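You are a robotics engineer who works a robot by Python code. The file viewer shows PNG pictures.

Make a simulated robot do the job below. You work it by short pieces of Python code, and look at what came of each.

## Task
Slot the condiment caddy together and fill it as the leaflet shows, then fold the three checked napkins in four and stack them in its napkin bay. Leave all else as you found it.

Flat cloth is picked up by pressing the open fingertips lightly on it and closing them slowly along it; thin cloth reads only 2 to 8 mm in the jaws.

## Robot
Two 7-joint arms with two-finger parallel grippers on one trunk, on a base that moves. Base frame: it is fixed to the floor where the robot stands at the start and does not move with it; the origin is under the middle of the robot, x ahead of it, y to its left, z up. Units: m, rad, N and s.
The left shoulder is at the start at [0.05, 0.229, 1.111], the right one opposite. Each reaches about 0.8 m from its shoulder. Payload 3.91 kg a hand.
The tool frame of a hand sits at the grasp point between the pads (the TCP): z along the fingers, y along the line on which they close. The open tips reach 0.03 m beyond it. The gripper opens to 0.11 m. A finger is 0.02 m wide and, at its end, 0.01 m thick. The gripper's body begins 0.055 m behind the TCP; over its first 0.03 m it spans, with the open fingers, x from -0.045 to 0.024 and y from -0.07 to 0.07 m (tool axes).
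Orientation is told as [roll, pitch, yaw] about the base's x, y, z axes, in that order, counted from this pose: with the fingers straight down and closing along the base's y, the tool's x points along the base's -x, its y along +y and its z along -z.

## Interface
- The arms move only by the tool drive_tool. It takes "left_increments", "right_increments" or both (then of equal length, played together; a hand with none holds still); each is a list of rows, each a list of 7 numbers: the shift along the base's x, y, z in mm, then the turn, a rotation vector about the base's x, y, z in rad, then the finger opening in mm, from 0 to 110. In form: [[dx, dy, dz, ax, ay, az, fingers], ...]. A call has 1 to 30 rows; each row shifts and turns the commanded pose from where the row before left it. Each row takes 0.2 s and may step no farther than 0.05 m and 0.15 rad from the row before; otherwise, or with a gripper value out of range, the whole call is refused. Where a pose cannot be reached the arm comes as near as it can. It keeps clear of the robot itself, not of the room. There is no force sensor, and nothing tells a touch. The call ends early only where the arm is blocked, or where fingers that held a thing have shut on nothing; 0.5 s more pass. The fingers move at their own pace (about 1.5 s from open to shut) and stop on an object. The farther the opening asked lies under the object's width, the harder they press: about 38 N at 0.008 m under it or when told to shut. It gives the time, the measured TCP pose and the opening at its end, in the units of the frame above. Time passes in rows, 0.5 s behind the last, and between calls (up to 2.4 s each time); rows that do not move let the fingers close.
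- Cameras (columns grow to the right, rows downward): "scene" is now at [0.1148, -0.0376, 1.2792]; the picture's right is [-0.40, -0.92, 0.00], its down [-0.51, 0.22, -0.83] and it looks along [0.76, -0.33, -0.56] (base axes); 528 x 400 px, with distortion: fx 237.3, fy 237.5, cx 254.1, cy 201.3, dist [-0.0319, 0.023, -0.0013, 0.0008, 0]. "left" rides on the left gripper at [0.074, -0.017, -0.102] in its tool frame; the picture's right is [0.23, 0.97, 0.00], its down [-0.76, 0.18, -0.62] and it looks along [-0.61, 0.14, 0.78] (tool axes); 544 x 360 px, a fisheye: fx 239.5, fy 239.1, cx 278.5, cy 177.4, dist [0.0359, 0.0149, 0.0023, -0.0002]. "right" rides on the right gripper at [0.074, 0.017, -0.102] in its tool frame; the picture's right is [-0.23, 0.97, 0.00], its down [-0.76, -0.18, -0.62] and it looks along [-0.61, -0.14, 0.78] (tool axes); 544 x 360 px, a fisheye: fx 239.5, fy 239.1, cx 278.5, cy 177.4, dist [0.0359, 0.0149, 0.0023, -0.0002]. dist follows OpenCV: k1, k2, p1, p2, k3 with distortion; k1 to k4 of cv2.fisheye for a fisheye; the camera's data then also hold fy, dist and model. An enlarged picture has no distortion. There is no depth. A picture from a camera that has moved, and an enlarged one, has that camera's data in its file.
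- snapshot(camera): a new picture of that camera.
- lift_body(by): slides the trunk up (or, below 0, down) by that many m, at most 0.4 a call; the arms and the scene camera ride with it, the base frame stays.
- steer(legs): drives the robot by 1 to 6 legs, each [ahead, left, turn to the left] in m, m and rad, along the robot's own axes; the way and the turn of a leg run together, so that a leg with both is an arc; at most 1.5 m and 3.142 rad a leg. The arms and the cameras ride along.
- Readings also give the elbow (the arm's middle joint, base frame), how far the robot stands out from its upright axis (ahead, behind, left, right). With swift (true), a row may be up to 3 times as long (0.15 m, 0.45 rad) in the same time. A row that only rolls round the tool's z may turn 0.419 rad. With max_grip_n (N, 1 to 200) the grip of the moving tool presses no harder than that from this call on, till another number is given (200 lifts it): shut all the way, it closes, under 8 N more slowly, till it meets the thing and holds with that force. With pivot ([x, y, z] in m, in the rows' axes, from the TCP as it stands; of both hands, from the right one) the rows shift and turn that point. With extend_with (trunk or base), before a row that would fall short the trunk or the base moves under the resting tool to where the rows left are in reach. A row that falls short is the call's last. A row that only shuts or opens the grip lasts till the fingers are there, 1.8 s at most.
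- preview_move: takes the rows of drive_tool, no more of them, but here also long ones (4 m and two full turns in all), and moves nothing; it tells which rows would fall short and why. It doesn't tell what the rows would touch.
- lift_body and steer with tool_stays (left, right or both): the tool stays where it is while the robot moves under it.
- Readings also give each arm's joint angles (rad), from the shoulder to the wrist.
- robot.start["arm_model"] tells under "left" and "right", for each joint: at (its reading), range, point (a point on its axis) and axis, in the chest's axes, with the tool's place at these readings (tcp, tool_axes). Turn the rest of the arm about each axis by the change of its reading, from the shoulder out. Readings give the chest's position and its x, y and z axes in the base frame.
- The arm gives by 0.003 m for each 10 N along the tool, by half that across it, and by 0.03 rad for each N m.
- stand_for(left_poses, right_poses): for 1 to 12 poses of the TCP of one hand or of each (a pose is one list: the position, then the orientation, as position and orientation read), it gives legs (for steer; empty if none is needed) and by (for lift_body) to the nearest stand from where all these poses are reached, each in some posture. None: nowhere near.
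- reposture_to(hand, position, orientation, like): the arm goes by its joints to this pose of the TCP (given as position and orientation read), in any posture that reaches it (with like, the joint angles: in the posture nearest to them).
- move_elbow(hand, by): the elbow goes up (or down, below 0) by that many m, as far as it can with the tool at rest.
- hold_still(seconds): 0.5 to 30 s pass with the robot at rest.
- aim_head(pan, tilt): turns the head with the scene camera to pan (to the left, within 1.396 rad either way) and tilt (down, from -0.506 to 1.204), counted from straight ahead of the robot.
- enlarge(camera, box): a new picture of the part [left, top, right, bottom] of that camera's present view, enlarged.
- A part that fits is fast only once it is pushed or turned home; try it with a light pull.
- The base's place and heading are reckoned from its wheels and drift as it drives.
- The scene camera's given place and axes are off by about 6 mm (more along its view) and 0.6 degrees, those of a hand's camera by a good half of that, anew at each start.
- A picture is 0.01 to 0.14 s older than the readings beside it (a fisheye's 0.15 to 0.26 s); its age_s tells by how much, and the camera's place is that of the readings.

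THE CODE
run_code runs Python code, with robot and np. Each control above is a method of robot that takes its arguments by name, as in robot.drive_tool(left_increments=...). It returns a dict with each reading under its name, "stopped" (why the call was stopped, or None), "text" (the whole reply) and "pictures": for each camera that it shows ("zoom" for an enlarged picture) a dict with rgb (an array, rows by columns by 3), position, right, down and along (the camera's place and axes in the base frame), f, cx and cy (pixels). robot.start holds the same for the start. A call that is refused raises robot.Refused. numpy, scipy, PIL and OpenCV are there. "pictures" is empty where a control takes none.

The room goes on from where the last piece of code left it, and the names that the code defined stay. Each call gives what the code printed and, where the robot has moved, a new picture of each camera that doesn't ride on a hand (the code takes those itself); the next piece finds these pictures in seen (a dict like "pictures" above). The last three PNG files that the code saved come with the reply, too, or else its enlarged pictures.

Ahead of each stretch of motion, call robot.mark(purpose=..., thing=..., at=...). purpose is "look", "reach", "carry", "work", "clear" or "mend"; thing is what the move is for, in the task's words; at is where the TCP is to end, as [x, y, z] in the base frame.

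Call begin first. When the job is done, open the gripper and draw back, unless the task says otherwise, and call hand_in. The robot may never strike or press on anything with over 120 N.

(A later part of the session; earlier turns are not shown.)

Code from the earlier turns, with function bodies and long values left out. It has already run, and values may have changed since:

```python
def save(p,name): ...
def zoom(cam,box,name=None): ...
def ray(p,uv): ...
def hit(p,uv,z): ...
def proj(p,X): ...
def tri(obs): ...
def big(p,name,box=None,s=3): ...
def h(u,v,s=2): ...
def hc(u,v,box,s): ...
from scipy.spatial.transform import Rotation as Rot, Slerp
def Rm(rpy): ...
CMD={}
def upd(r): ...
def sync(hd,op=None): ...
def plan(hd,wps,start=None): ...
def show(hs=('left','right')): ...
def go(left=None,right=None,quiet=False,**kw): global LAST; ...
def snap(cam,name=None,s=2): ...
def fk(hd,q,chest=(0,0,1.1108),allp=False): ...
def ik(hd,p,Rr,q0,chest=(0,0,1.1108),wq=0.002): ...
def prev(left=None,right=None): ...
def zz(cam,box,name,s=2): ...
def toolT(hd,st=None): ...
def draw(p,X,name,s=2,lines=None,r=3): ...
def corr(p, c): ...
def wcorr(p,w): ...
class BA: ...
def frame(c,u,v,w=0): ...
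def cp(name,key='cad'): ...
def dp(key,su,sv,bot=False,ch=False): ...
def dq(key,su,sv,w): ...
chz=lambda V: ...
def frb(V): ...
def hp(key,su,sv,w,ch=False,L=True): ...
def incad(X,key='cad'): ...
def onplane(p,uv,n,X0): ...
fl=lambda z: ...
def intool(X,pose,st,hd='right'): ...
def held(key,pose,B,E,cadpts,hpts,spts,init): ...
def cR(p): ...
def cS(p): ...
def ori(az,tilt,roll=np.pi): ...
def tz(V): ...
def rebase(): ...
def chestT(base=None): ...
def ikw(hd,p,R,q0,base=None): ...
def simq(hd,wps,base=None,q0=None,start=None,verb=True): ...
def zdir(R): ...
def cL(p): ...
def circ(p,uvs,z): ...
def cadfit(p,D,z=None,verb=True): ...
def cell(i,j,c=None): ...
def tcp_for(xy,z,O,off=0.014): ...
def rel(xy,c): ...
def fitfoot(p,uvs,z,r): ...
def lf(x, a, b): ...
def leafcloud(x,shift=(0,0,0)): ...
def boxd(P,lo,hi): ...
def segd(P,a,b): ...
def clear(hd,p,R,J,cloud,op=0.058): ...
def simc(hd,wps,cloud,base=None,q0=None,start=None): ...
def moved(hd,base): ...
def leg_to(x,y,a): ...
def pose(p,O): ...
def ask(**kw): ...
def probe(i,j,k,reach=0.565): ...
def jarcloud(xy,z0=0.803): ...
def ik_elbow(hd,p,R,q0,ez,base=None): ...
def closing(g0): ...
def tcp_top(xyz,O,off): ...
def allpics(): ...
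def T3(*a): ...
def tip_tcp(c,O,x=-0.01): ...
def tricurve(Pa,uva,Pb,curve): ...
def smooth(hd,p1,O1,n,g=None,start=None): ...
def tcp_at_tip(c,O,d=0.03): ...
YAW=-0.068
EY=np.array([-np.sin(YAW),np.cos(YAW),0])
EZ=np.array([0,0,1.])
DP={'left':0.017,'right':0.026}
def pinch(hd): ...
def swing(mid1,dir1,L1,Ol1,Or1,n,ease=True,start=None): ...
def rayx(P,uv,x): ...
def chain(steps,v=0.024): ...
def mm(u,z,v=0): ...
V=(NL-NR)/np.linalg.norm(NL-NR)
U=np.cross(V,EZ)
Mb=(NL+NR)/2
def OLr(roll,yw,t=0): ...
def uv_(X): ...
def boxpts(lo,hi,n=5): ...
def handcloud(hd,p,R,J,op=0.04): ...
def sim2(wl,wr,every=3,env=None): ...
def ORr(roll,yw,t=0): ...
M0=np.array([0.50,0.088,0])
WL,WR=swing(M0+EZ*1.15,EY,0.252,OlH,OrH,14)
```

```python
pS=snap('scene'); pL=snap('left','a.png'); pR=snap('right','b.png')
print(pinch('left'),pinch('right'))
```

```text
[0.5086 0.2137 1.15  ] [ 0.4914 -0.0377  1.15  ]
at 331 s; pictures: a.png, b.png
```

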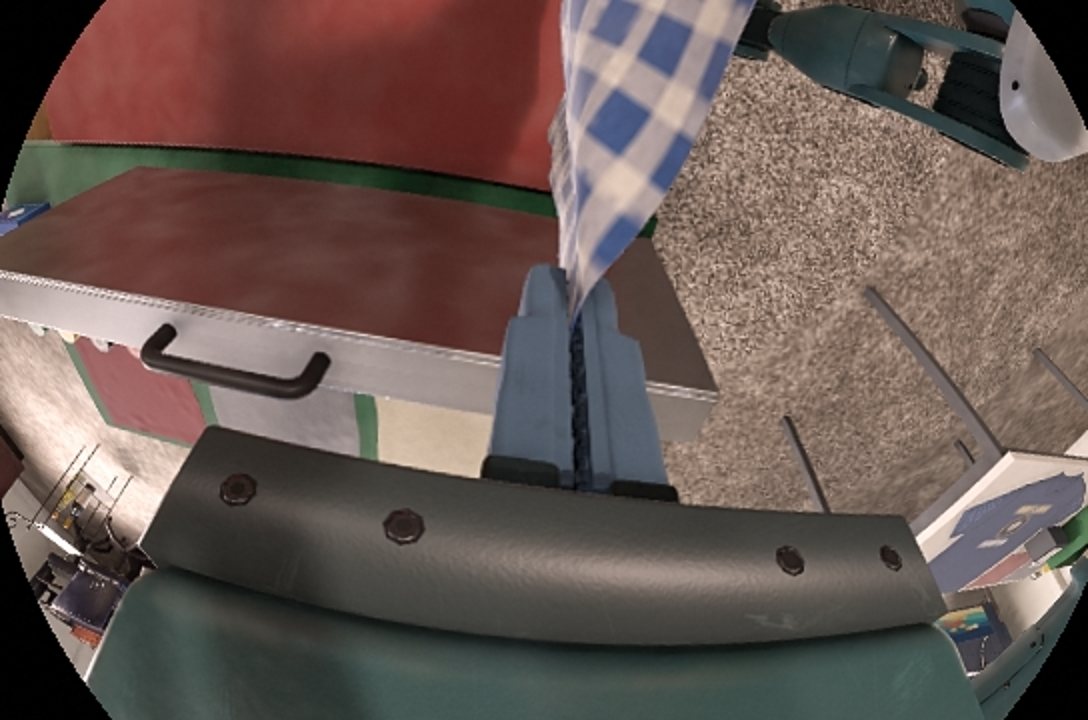

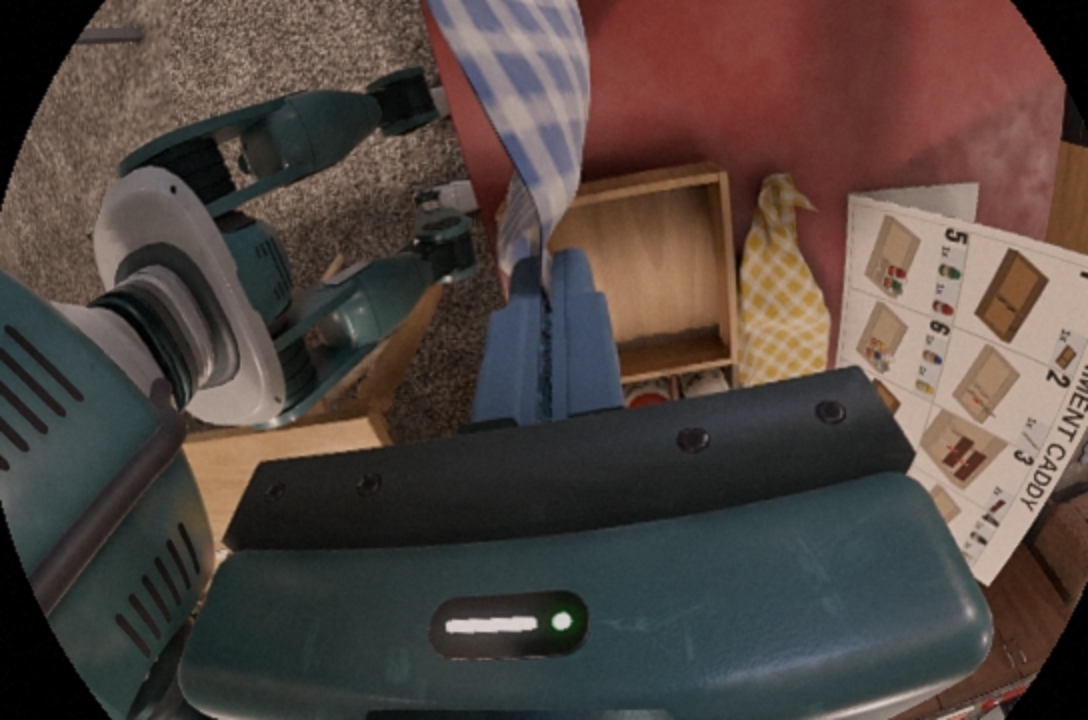

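```python
Ol=OLr(0,YAW,0); Or=ORr(0,YAW,0.12)
WL,WR=chain([(mm(-0.005,1.112),EY,0.254,Ol,Or),(mm(0.03,1.072),EY,0.254,Ol,Or,0.02),(mm(0.20,0.915),EY,0.254,OLr(0,YAW,-0.08),ORr(0,YAW,0.2),0.02)])
sim2(WL,WR,3)
```

```text
3 L [0.515 0.214 1.116] [ 2.1  1.2 -1.9  2.1 -1.3  1.6 -0.7] R [ 0.498 -0.041  1.117] [ 1.9  0.3 -1.7  1.8 -1.2  1.4 -0.1] err 0.0 hh 0.043 cam Lenv 0.086 fing Renv 0.235 fing
6 L [0.553 0.212 1.076] [ 2.   1.1 -1.9  2.  -1.4  1.5 -0.7] R [ 0.535 -0.044  1.077] [ 1.8  0.2 -1.7  1.7 -1.3  1.3 -0.2] err 0.0 hh 0.044 cam Lenv 0.078 fing Renv 0.196 fing
9 L [0.595 0.208 1.037] [ 1.9  1.  -2.   1.8 -1.5  1.4 -0.8] R [ 0.578 -0.047  1.037] [ 1.7  0.2 -1.8  1.5 -1.4  1.3 -0.3] err 0.0 hh 0.044 cam Lenv 0.059 box Renv 0.157 fing
12 L [0.637 0.205 0.997] [ 1.8  0.9 -2.   1.6 -1.5  1.3 -0.8] R [ 0.62  -0.05   0.998] [ 1.6  0.2 -1.8  1.3 -1.4  1.2 -0.5] err 0.0 hh 0.044 cam Lenv 0.041 box Renv 0.119 fing
15 L [0.68  0.202 0.958] [ 1.7  0.7 -2.   1.4 -1.5  1.3 -0.9] R [ 0.662 -0.054  0.959] [ 1.5  0.1 -1.8  1.1 -1.4  1.2 -0.6] err 0.0 hh 0.044 cam Lenv 0.041 box Renv 0.083 fing
17 L [0.708 0.2   0.932] [ 1.6  0.6 -2.   1.2 -1.5  1.3 -1. ] R [ 0.691 -0.056  0.933] [ 1.5 -0.  -1.8  0.8 -1.3  1.2 -0.8] err 0.0 hh 0.044 cam Lenv 0.046 box Renv 0.073 fing
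at 331 s; pictures: none, as the robot has not moved
```

```python
robot.mark(purpose='work',thing='blue checked napkin',at=[0.708,0.2,0.932])
go(WL,WR)
pS=snap('scene'); pZ=zz('scene',[90,200,290,350],'a.png')
```

```text
left [0.708  0.2001 0.9307] [ 0.    -0.075  1.503] open 0.0018 q [1.583, 0.621, -1.981, 1.171, -1.466, 1.246, -1.021] elb [0.463, 0.3269, 1.224]
right [ 0.6909 -0.0573  0.9318] [ 0.005  0.197 -1.639] open 0.0017 q [1.45, -0.002, -1.784, 0.82, -1.374, 1.189, -0.798] elb [0.4601, -0.2781, 1.1869]
t 334.4 base [0.1207, -0.0444, -0.081] chest [0.12, -0.0416, 1.2289]
at 334 s; pictures: scene, a.png
```

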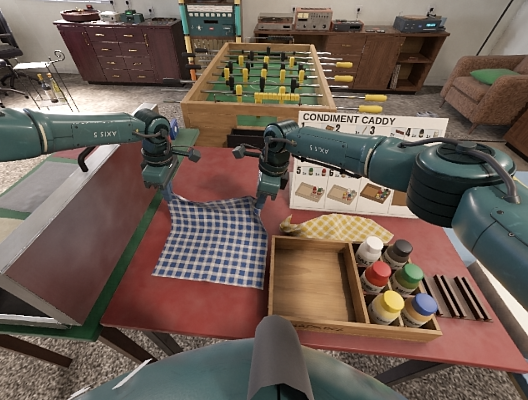

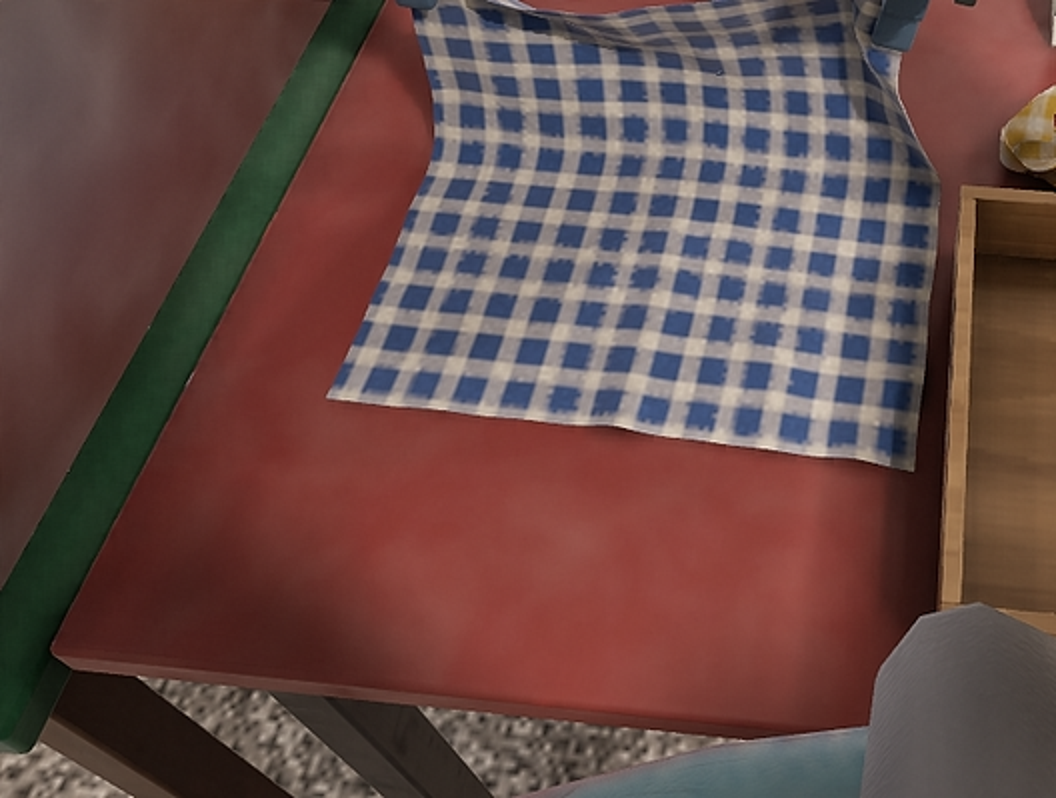

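```python
A=hit(cS(pZ),h(327,398),0.80); B=hit(cS(pZ),h(914,471),0.80); print(A,B,np.linalg.norm(A-B),np.arctan2(-(A-B)[0],(A-B)[1]))
print(hit(pZ,h(327,398),0.80),hit(pZ,h(914,471),0.80))
print(hit(cS(pZ),h(432,165),0.80),hit(cS(pZ),h(938,185),0.80))
pL=snap('left','b.png'); pR=snap('right','c.png')
pZ2=zz('scene',[140,170,290,260],'a.png')
```

```text
[0.5282 0.2256 0.8   ] [ 0.4974 -0.0645  0.8   ] 0.2917522206369922 -0.10604863424119457
[0.5355 0.2382 0.8   ] [ 0.5037 -0.0588  0.8   ]
[0.6731 0.2126 0.8   ] [ 0.6653 -0.0791  0.8   ]
at 335 s; pictures: b.png, c.png, a.png
```

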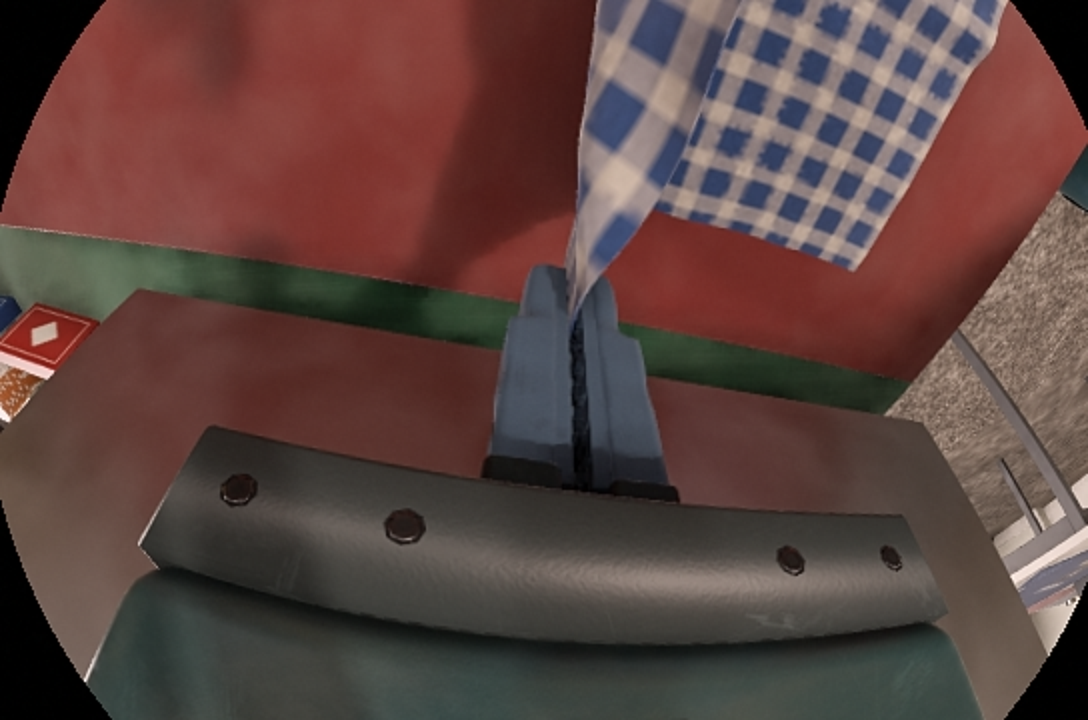

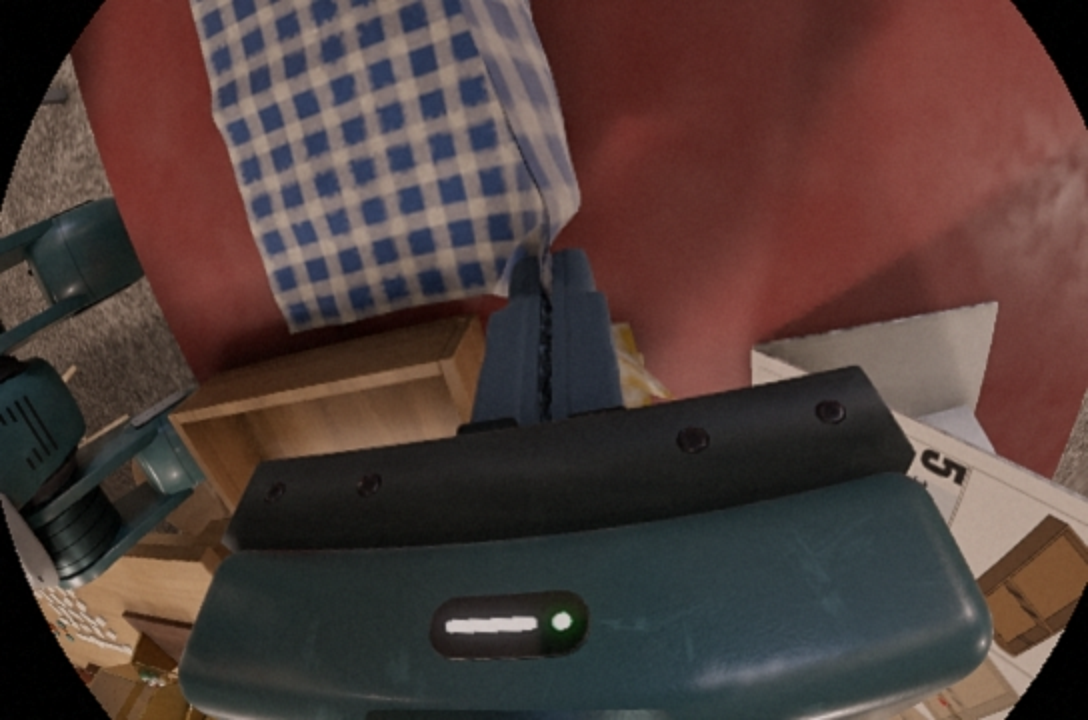

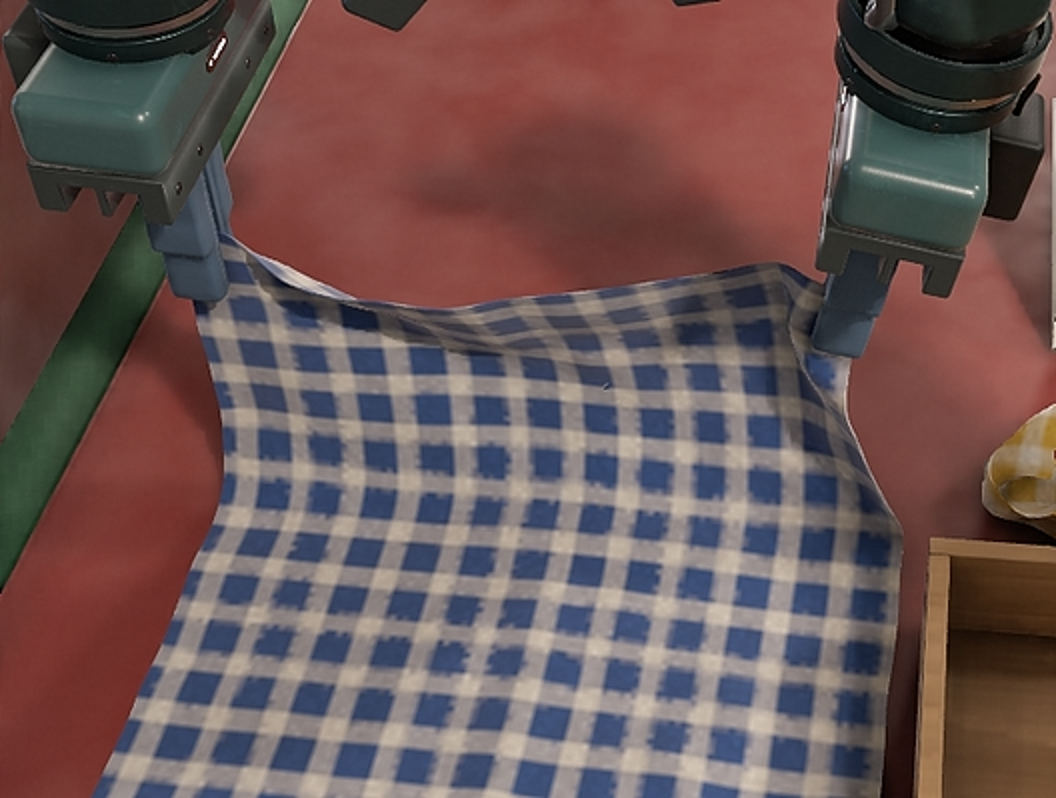

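```python
A2=hit(cL(pL),h(853,270),0.799); B2=hit(cR(pR),h(291,333),0.803); print(A2,B2,np.linalg.norm(A2-B2),np.arctan2(-(A2-B2)[0],(A2-B2)[1]))
print(hit(cL(pL),h(662,208),0.799),hit(cR(pR),h(505,295),0.803), hit(cR(pR),h(215,120),0.803))
print(hit(cR(pR),h(172,420),0.852),hit(cR(pR),h(455,358),0.852))
```

```text
[0.5356 0.2212 0.799 ] [ 0.5051 -0.0649  0.803 ] 0.28765911066040156 -0.106108127343591
[0.6581 0.2102 0.799 ] [ 0.6479 -0.082   0.803 ] [0.5186 0.0741 0.803 ]
[ 0.4118 -0.0798  0.852 ] [ 0.627  -0.0898  0.852 ]
at 335 s; pictures: none, as the robot has not moved
```

```python
yw=-0.106; U=np.array([np.cos(yw),np.sin(yw),0]); V=np.array([-np.sin(yw),np.cos(yw),0]); Mb=(A2+B2)/2; Mb[2]=0
def mb(u,z,v=0): return Mb+U*u+V*v+EZ*z
print(Mb,uv_(pinch('left')),uv_(pinch('right')))
WL,WR=chain([(mb(0.135,0.914),V,0.26,OLr(0.05,yw,-0.15),ORr(0.05,yw,0.24),0.02),(mb(0.066,0.878),V,0.262,OLr(0.1,yw,-0.24),ORr(0.15,yw,0.28),0.02),(mb(0.027,0.826),V,0.262,OLr(0.1,yw,-0.27),ORr(0.15,yw,0.3),0.018)])
sim2(WL,WR,2)
```

```text
[0.5204 0.0781 0.    ] [[0.1737 0.1422]] [[ 0.1834 -0.1117]]
2 L [0.681 0.194 0.931] [ 1.6  0.7 -2.   1.4 -1.6  1.2 -0.9] R [ 0.657 -0.065  0.932] [ 1.5  0.1 -1.8  1.1 -1.4  1.1 -0.6] err 0.0 hh 0.044 cam Lenv 0.054 box Renv 0.053 fing
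4 L [0.65  0.192 0.922] [ 1.6  0.7 -2.1  1.6 -1.7  1.2 -0.7] R [ 0.622 -0.068  0.922] [ 1.5  0.2 -1.9  1.4 -1.6  1.  -0.4] err 0.0 hh 0.042 cam Lenv 0.066 box Renv 0.040 fing
6 L [0.615 0.196 0.904] [ 1.6  0.8 -2.1  1.7 -1.8  1.2 -0.6] R [ 0.587 -0.065  0.904] [ 1.5  0.3 -1.9  1.6 -1.7  0.9 -0.2] err 0.0 hh 0.040 cam Lenv 0.064 fore Renv 0.025 fing
8 L [0.588 0.198 0.881] [ 1.6  0.8 -2.2  1.8 -1.9  1.2 -0.4] R [ 0.559 -0.063  0.882] [ 1.4  0.3 -2.   1.7 -1.9  0.9 -0.1] err 0.0 hh 0.039 cam Lenv 0.050 fore Renv 0.015 fing
10 L [0.569 0.2   0.855] [ 1.6  0.8 -2.2  1.8 -2.   1.2 -0.4] R [ 0.54  -0.061  0.856] [ 1.4  0.3 -2.   1.7 -2.   0.8 -0. ] err 0.0 hh 0.040 cam Lenv 0.035 fore Renv 0.008 fing
11 L [0.559 0.201 0.842] [ 1.5  0.8 -2.2  1.8 -2.   1.1 -0.3] R [ 0.53  -0.06   0.843] [ 1.4  0.3 -2.   1.7 -2.   0.8  0. ] err 0.0 hh 0.040 cam Lenv 0.028 fore Renv 0.005 fing
at 335 s; pictures: none, as the robot has not moved
```

```python
robot.mark(purpose='work',thing='blue checked napkin',at=[0.559,0.201,0.842])
go(WL,WR)
pZ=zz('scene',[120,210,290,330],'a.png'); pL=snap('left','b.png'); pR=snap('right','c.png')
```

```text
left [0.5582 0.2021 0.8422] [-0.108 -0.269  1.492] open 0.0018 q [1.499, 0.798, -2.175, 1.836, -2.056, 1.168, -0.337] elb [0.4308, 0.3741, 1.2009]
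right [ 0.5304 -0.0618  0.842 ] [ 0.161  0.298 -1.634] open 0.0017 q [1.401, 0.298, -2.054, 1.702, -2.026, 0.775, 0.068] elb [0.441, -0.3711, 1.169]
t 337.3 base [0.1207, -0.0444, -0.081] chest [0.1201, -0.0418, 1.2286]
at 337 s; pictures: scene, a.png, b.png, c.png
```

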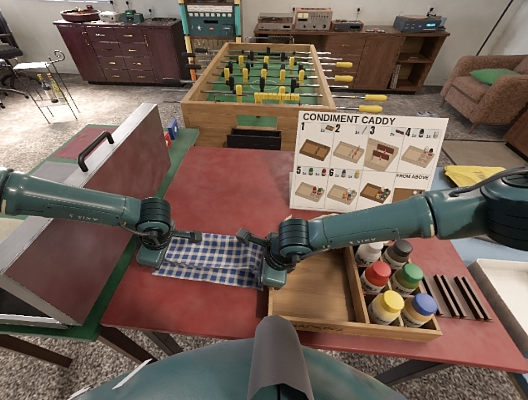

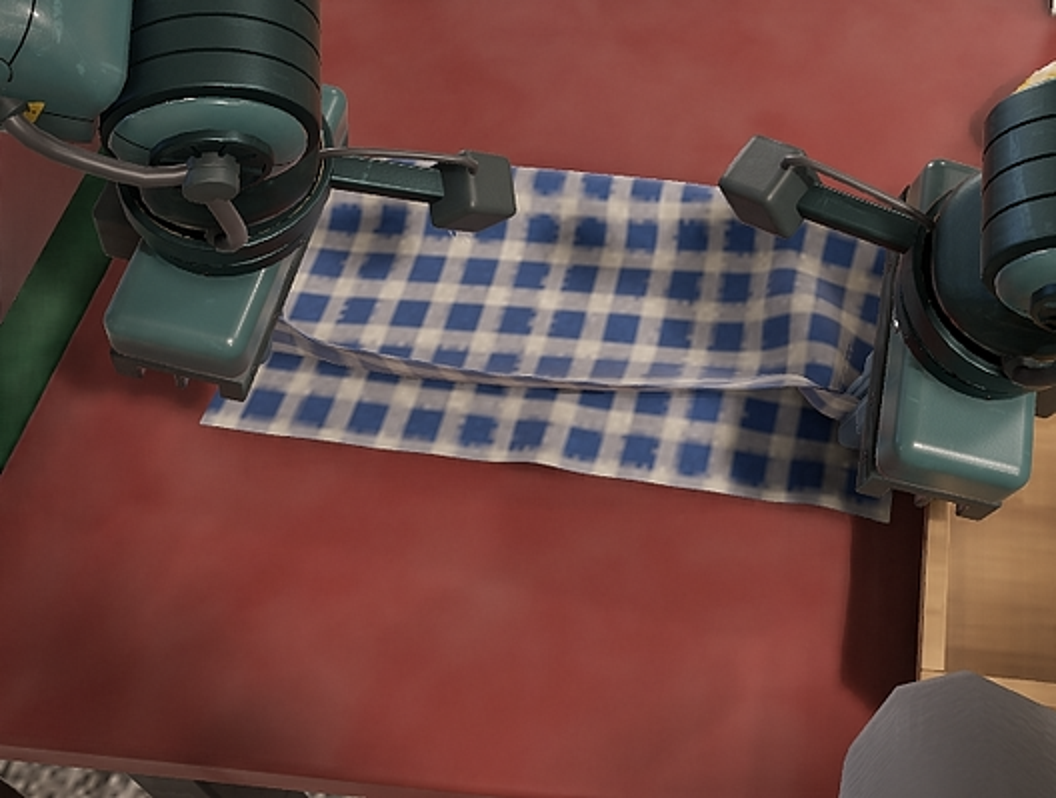

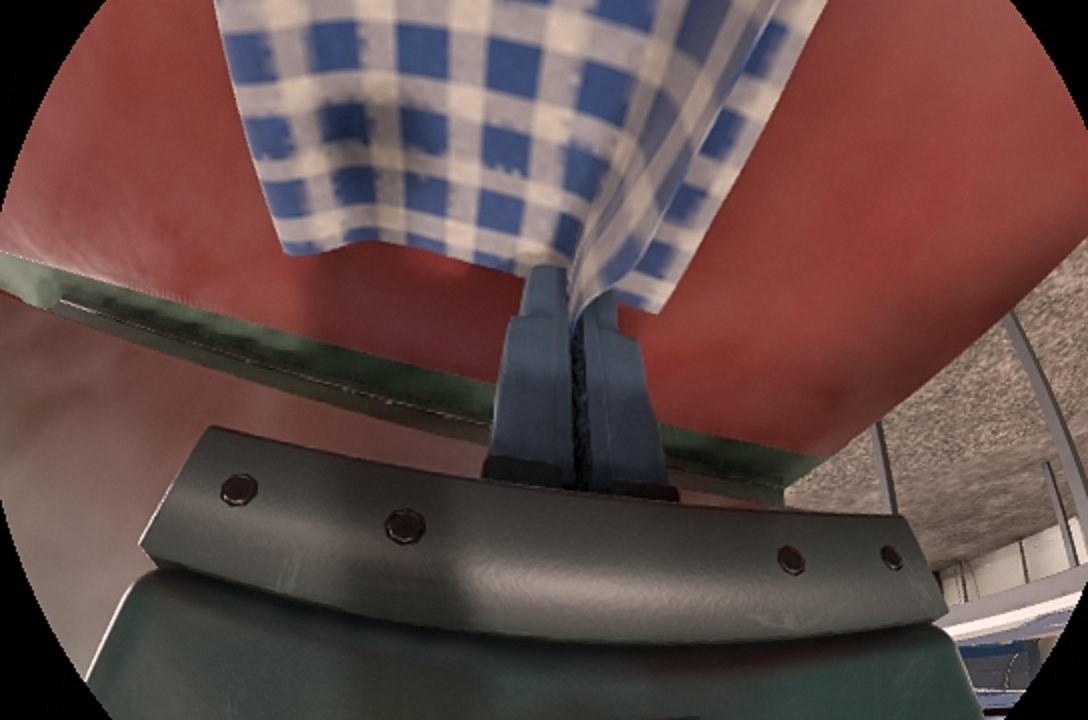

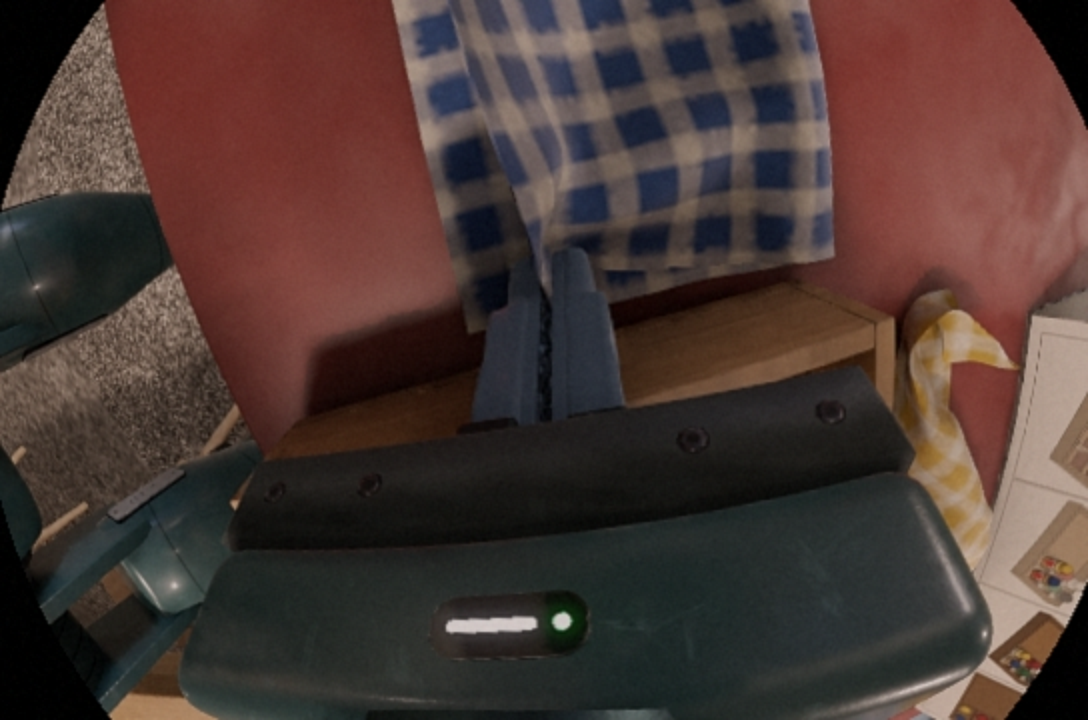

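```python
print('L corner',uv_(hit(cL(pL),h(657,314),0.799)),'fold',uv_(hit(cL(pL),h(285,253),0.810)),uv_(hit(cL(pL),h(215,5),0.810)))
print('R corner',uv_(hit(cR(pR),h(469,333),0.803)),'fold',uv_(hit(cR(pR),h(833,257),0.814)),uv_(hit(cR(pR),h(810,5),0.814)))
print('S',uv_(hit(cS(pZ),h(201,424),0.8)),uv_(hit(cS(pZ),h(888,520),0.8)),uv_(hit(cS(pZ),h(600,174),0.812)))
```

```text
L corner [[-0.0053  0.1426]] fold [[0.1229 0.1472]] [[0.1292 0.0643]]
R corner [[-0.0047 -0.1414]] fold [[ 0.1301 -0.1406]] [[ 0.135  -0.0504]]
S [[-0.0053  0.1473]] [[-0.0098 -0.144 ]] [[0.1351 0.0084]]
at 337 s; pictures: none, as the robot has not moved
```

```python
robot.mark(purpose='clear',thing='blue checked napkin',at=[0.53,0.195,0.92])
def relw(): return [dict(d=U*0.008+EZ*0.002,n=1),dict(g=16,n=1),dict(d=-U*0.012+EZ*0.003,n=1),dict(d=-U*0.014+EZ*0.008,n=1),dict(d=-U*0.010+EZ*0.018,n=1),dict(d=-U*0.004+EZ*0.025,n=1),dict(d=EZ*0.022,n=1)]
go(relw(),relw())
pZ=zz('scene',[120,210,290,330],'a.png'); pL=snap('left','b.png'); pR=snap('right','c.png')
```

```text
left [0.5268 0.2051 0.9204] [-0.108 -0.267  1.492] open 0.0158 q [1.66, 0.942, -2.129, 2.094, -1.988, 1.339, -0.33] elb [0.4022, 0.407, 1.2359]
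right [ 0.4988 -0.0581  0.9209] [ 0.161  0.3   -1.635] open 0.0157 q [1.548, 0.358, -1.981, 1.951, -1.977, 0.913, 0.183] elb [0.4399, -0.3881, 1.2137]
t 339.4 base [0.1207, -0.0444, -0.081] chest [0.1202, -0.0415, 1.2292]
at 339 s; pictures: scene, a.png, b.png, c.png
```

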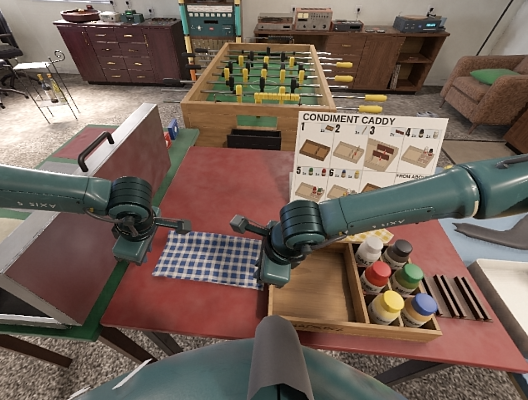

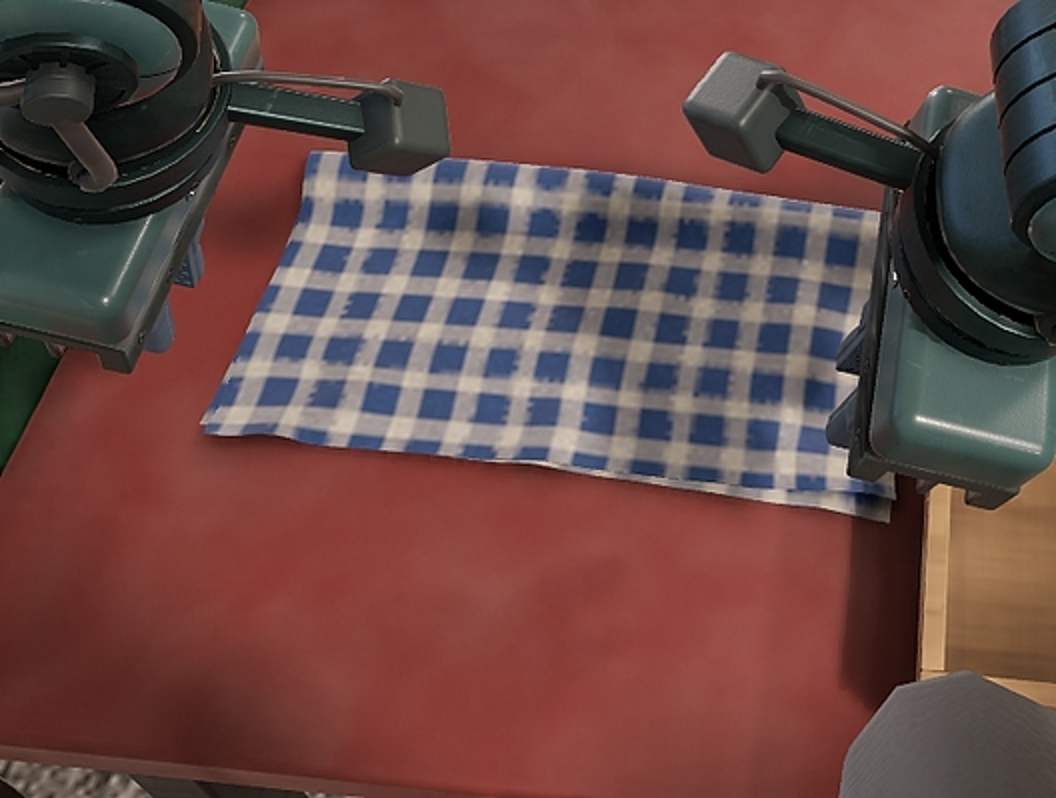

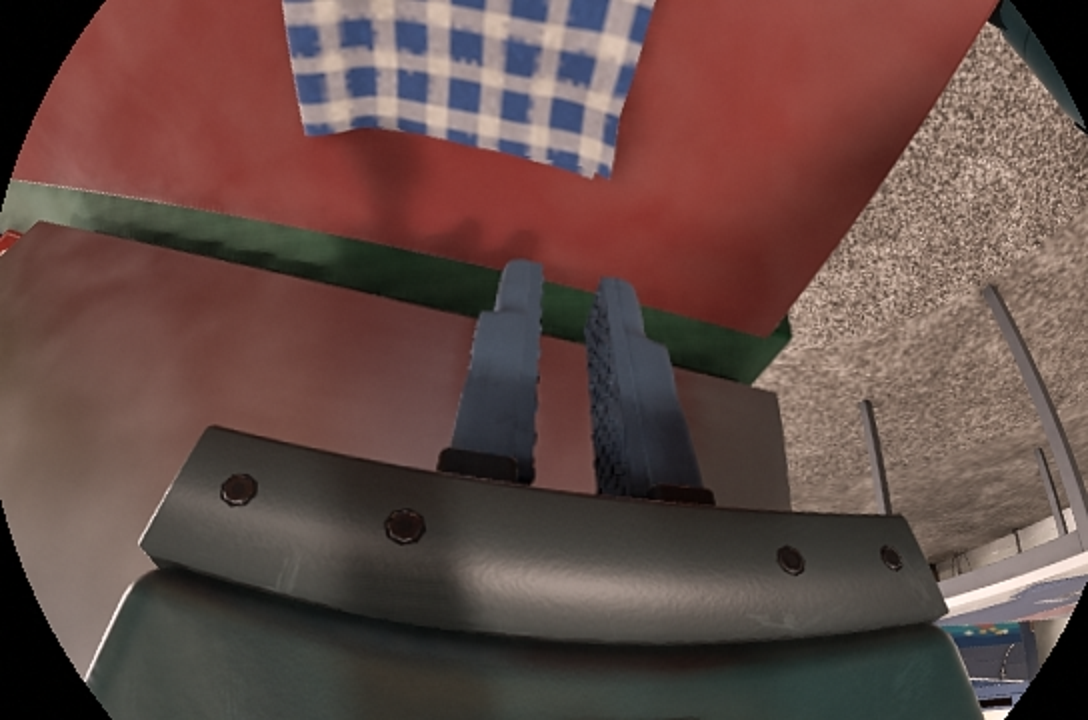

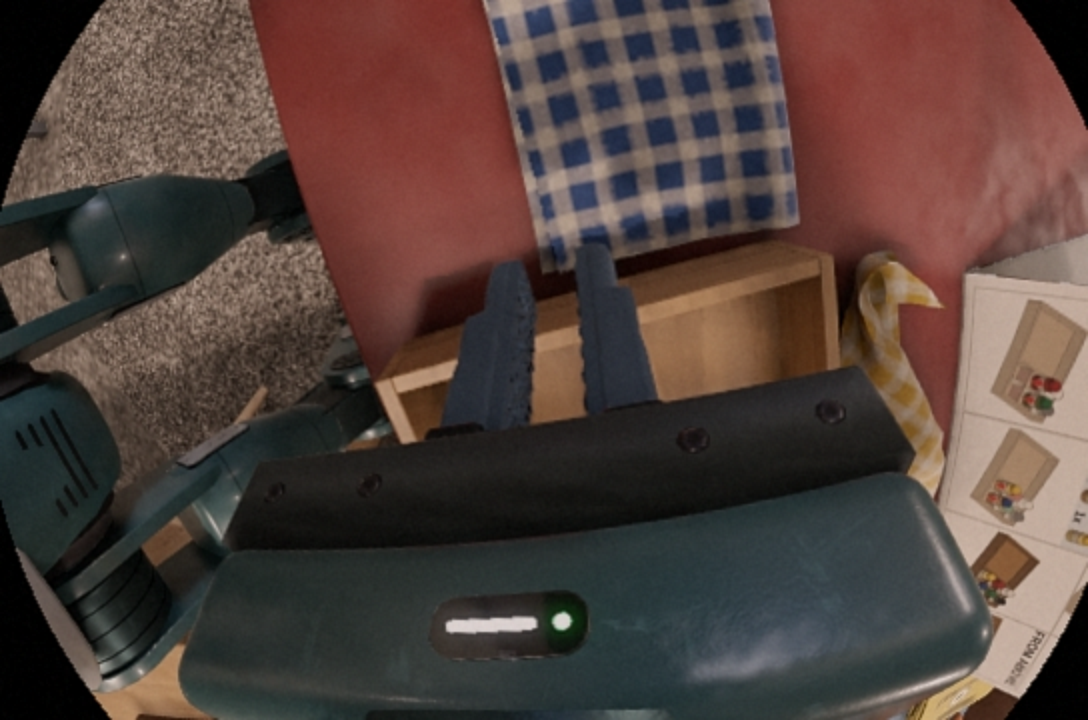

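```python
print('L',uv_(hit(cL(pL),h(609,179),0.802)),uv_(hit(cL(pL),h(306,135),0.810)),uv_(hit(cL(pL),h(283,2),0.810)))
print('R',uv_(hit(cR(pR),h(543,272),0.803)),uv_(hit(cR(pR),h(799,224),0.814)),uv_(hit(cR(pR),h(485,2),0.803)),uv_(hit(cR(pR),h(770,2),0.814)))
print('S',uv_(hit(cS(pZ),h(205,433),0.803)),uv_(hit(cS(pZ),h(888,520),0.8)),uv_(hit(cS(pZ),h(600,172),0.812)),uv_(hit(cS(pZ),h(550,465),0.803)))
show()
```

```text
L [[-0.0134  0.1428]] [[0.1304 0.15  ]] [[0.1351 0.0864]]
R [[-0.006  -0.1409]] [[ 0.1324 -0.1417]] [[-0.0027 -0.0016]] [[ 0.1368 -0.0242]]
S [[-0.0101  0.1425]] [[-0.0096 -0.144 ]] [[0.1366 0.0087]] [[-0.0055 -0.004 ]]
left [0.5268 0.2051 0.9204] [-0.108 -0.267  1.492] open 0.0158 q [1.66, 0.942, -2.129, 2.094, -1.988, 1.339, -0.33] elb [0.4022, 0.407, 1.2359]
right [ 0.4988 -0.0581  0.9209] [ 0.161  0.3   -1.635] open 0.0157 q [1.548, 0.358, -1.981, 1.951, -1.977, 0.913, 0.183] elb [0.4399, -0.3881, 1.2137]
t 339.4 base [0.1207, -0.0444, -0.081] chest [0.1202, -0.0415, 1.2292]
at 339 s; pictures: none, as the robot has not moved
```

```python
from scipy.spatial.transform import Slerp
from scipy.interpolate import CubicSpline, PchipInterpolator
def curve(hd,pts,O1,n,nrot=None,g=None,start=None,r0=0):
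    """smooth path through pts, n rows; orientation turned within rows r0..nrot"""
    p0,R0,g0=start or CMD[hd]; P=np.array([p0]+[np.array(p,float) for p in pts]); d=np.r_[0,np.cumsum(np.linalg.norm(np.diff(P,axis=0),axis=1))]; d/=d[-1]
    f=PchipInterpolator(d,P,axis=0); rv=(O1*R0.inv()).as_rotvec(); nrot=nrot or n; out=[]
    for i in range(1,n+1):
        u=i/n; s=0.5*u+0.5*(0.5-0.5*np.cos(np.pi*u)); t=min(1,max(0,(i-r0)/(nrot-r0)))
        w=dict(p=f(s),o=Rot.from_rotvec(rv*t)*R0,n=1)
        if g is not None: w['g']=g
        out.append(w)
    return out
OL2=ori(yw,-0.12); OR2=ori(yw+np.pi,-0.12)
tl=mb(0.115,0.796,0.003); tr=mb(0.018,0.801,0.002)
PL=tcp_at_tip(tl,OL2); PR=tcp_at_tip(tr,OR2); print(PL,PR)
WL=curve('left',[(0.60,0.17,0.92),(0.645,0.10,0.90),PL+EZ*0.035],OL2,16,13,80)
WR=curve('right',[(0.47,-0.04,0.922),(0.49,0.045,0.90),PR+EZ*0.035],OR2,16,13,80)
sim2(WL,WR,2)
```

```text
[0.6386 0.0686 0.8258] [0.5349 0.0786 0.8308]
2 L [0.546 0.199 0.92 ] [ 1.6  0.9 -2.1  2.  -1.9  1.3 -0.2] R [ 0.481 -0.05   0.922] [ 1.6  0.3 -2.   2.  -1.9  0.9 -0. ] err 0.0 hh 0.035 cam Lenv 0.068 fore Renv 0.031 fing
4 L [0.57  0.189 0.92 ] [ 1.6  0.8 -2.   1.8 -1.8  1.4 -0. ] R [ 0.47  -0.037  0.922] [ 1.6  0.2 -2.   1.9 -1.9  1.  -0.2] err 0.0 hh 0.084 body Lenv 0.071 fore Renv 0.030 fing
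6 L [0.596 0.174 0.92 ] [ 1.6  0.8 -2.   1.7 -1.7  1.4  0.1] R [ 0.473 -0.012  0.918] [ 1.6  0.1 -2.   1.8 -1.8  1.  -0.5] err 0.0 hh 0.070 body Lenv 0.074 body Renv 0.032 fing
8 L [0.62  0.15  0.917] [ 1.5  0.7 -1.9  1.5 -1.6  1.4  0.3] R [0.481 0.02  0.91 ] [ 1.6 -0.  -2.   1.7 -1.7  1.  -0.8] err 0.0 hh 0.049 body Lenv 0.079 fore Renv 0.042 fing
10 L [0.64  0.119 0.908] [ 1.5  0.6 -1.9  1.4 -1.5  1.3  0.4] R [0.49  0.046 0.9  ] [ 1.6 -0.1 -2.   1.5 -1.7  1.1 -1. ] err 0.0 hh 0.028 body Lenv 0.083 fore Renv 0.060 fing
12 L [0.645 0.095 0.896] [ 1.5  0.5 -1.9  1.3 -1.5  1.3  0.6] R [0.505 0.062 0.888] [ 1.5 -0.2 -2.   1.4 -1.6  1.1 -1.3] err 0.0 hh 0.046 box Lenv 0.078 upper Renv 0.075 fing
14 L [0.643 0.079 0.878] [ 1.4  0.5 -1.9  1.3 -1.5  1.3  0.8] R [0.522 0.073 0.875] [ 1.5 -0.3 -2.1  1.2 -1.6  1.1 -1.5] err 0.0 hh 0.026 fore Lenv 0.068 upper Renv 0.088 fing
16 L [0.639 0.069 0.861] [ 1.4  0.4 -1.9  1.2 -1.5  1.2  0.8] R [0.535 0.079 0.866] [ 1.5 -0.3 -2.1  1.1 -1.6  1.1 -1.6] err 0.0 hh 0.005 fore Lenv 0.061 upper Renv 0.098 fing
at 339 s; pictures: none, as the robot has not moved
```

```python
r=robot.preview_move(left_increments=plan('left',WL)[0],right_increments=plan('right',WR)[0]); print(r['text'])
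```

```text
every row is in reach
at 339 s; pictures: scene
```

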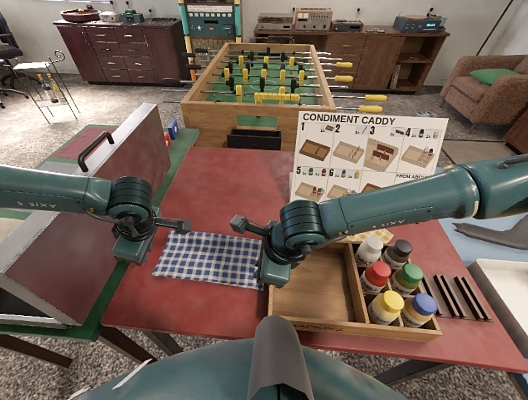

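```python
for a,b in [(-0.12,-0.17),(-0.15,-0.17),(-0.16,-0.2)]:
    OL2=ori(yw,a); OR2=ori(yw+np.pi,b)
    PL=tcp_at_tip(tl,OL2); PR=tcp_at_tip(tr,OR2)
    WL=curve('left',[(0.60,0.17,0.92),(0.648,0.10,0.90),PL+EZ*0.035],OL2,16,13,80)+[dict(p=PL,n=3)]
    WR=curve('right',[(0.475,-0.035,0.922),(0.49,0.045,0.90),PR+EZ*0.035],OR2,16,13,80)+[dict(p=PR,n=3)]
    print(a,b); sim2(WL,WR,8)
```

```text
-0.12 -0.17
8 L [0.621 0.149 0.917] [ 1.5  0.7 -1.9  1.5 -1.6  1.4  0.3] R [0.483 0.023 0.909] [ 1.6 -0.1 -2.   1.7 -1.7  1.  -0.7] err 0.0 hh 0.033 cam Lenv 0.068 fore Renv 0.032 fing
16 L [0.639 0.069 0.861] [ 1.4  0.4 -1.9  1.2 -1.5  1.2  0.8] R [0.533 0.079 0.866] [ 1.5 -0.3 -2.1  1.2 -1.7  1.1 -1.5] err 0.0 hh 0.013 fore Lenv 0.061 upper Renv 0.062 fing
19 L [0.639 0.069 0.826] [ 1.3  0.4 -1.9  1.2 -1.5  1.2  0.8] R [0.533 0.079 0.831] [ 1.4 -0.4 -2.1  1.1 -1.7  1.  -1.5] err 0.0 hh 0.013 fore Lenv 0.046 upper Renv 0.092 body
-0.15 -0.17
8 L [0.621 0.149 0.917] [ 1.5  0.6 -1.9  1.5 -1.6  1.4  0.2] R [0.483 0.023 0.909] [ 1.6 -0.1 -2.   1.7 -1.7  1.  -0.7] err 0.0 hh 0.033 cam Lenv 0.068 fore Renv 0.032 fing
16 L [0.639 0.068 0.861] [ 1.4  0.4 -1.9  1.2 -1.5  1.3  0.8] R [0.533 0.079 0.866] [ 1.5 -0.3 -2.1  1.2 -1.7  1.1 -1.5] err 0.0 hh 0.015 fore Lenv 0.061 upper Renv 0.062 fing
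19 L [0.639 0.068 0.826] [ 1.3  0.4 -1.9  1.1 -1.5  1.2  0.7] R [0.533 0.079 0.831] [ 1.4 -0.4 -2.1  1.1 -1.7  1.  -1.5] err 0.0 hh 0.015 fore Lenv 0.047 upper Renv 0.092 body
-0.16 -0.2
8 L [0.621 0.149 0.917] [ 1.5  0.6 -1.9  1.5 -1.6  1.4  0.2] R [0.483 0.023 0.909] [ 1.6 -0.1 -2.   1.7 -1.7  1.  -0.7] err 0.0 hh 0.033 cam Lenv 0.068 fore Renv 0.032 fing
16 L [0.64  0.068 0.861] [ 1.4  0.4 -1.9  1.2 -1.5  1.3  0.7] R [0.533 0.079 0.865] [ 1.5 -0.3 -2.1  1.2 -1.7  1.1 -1.5] err 0.0 hh 0.020 fore Lenv 0.061 upper Renv 0.062 fing
19 L [0.64  0.068 0.826] [ 1.3  0.4 -1.9  1.1 -1.5  1.2  0.7] R [0.533 0.079 0.83 ] [ 1.4 -0.4 -2.2  1.1 -1.7  1.  -1.5] err 0.0 hh 0.020 fore Lenv 0.047 upper Renv 0.091 body
at 339 s; pictures: none, as the robot has not moved
```

```python
OL2=ori(yw,-0.14); OR2=ori(yw+np.pi,-0.17)
PL=tcp_at_tip(tl,OL2); PR=tcp_at_tip(tr,OR2)
WL=curve('left',[(0.60,0.17,0.92),(0.648,0.10,0.90),PL+EZ*0.035],OL2,16,13,80)
WR=curve('right',[(0.475,-0.035,0.922),(0.49,0.045,0.90),PR+EZ*0.035],OR2,16,13,80)
robot.mark(purpose='reach',thing='blue checked napkin',at=[float(x) for x in PL])
go(WL,WR)
pZ=zz('scene',[120,190,290,330],'a.png'); pL=snap('left','b.png'); pR=snap('right','c.png')
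```

```text
left [0.6395 0.0692 0.8605] [-0.007 -0.14   3.037] open 0.0799 q [1.386, 0.419, -1.874, 1.213, -1.503, 1.262, 0.764] elb [0.4811, 0.269, 1.1701]
right [0.5339 0.077  0.8653] [ 0.002 -0.173 -0.112] open 0.0802 q [1.41, -0.297, -2.009, 1.187, -1.759, 1.154, -1.513] elb [0.446, -0.1891, 1.1739]
t 343.1 base [0.1207, -0.0444, -0.081] chest [0.1201, -0.0415, 1.2294]
at 343 s; pictures: scene, a.png, b.png, c.png
```

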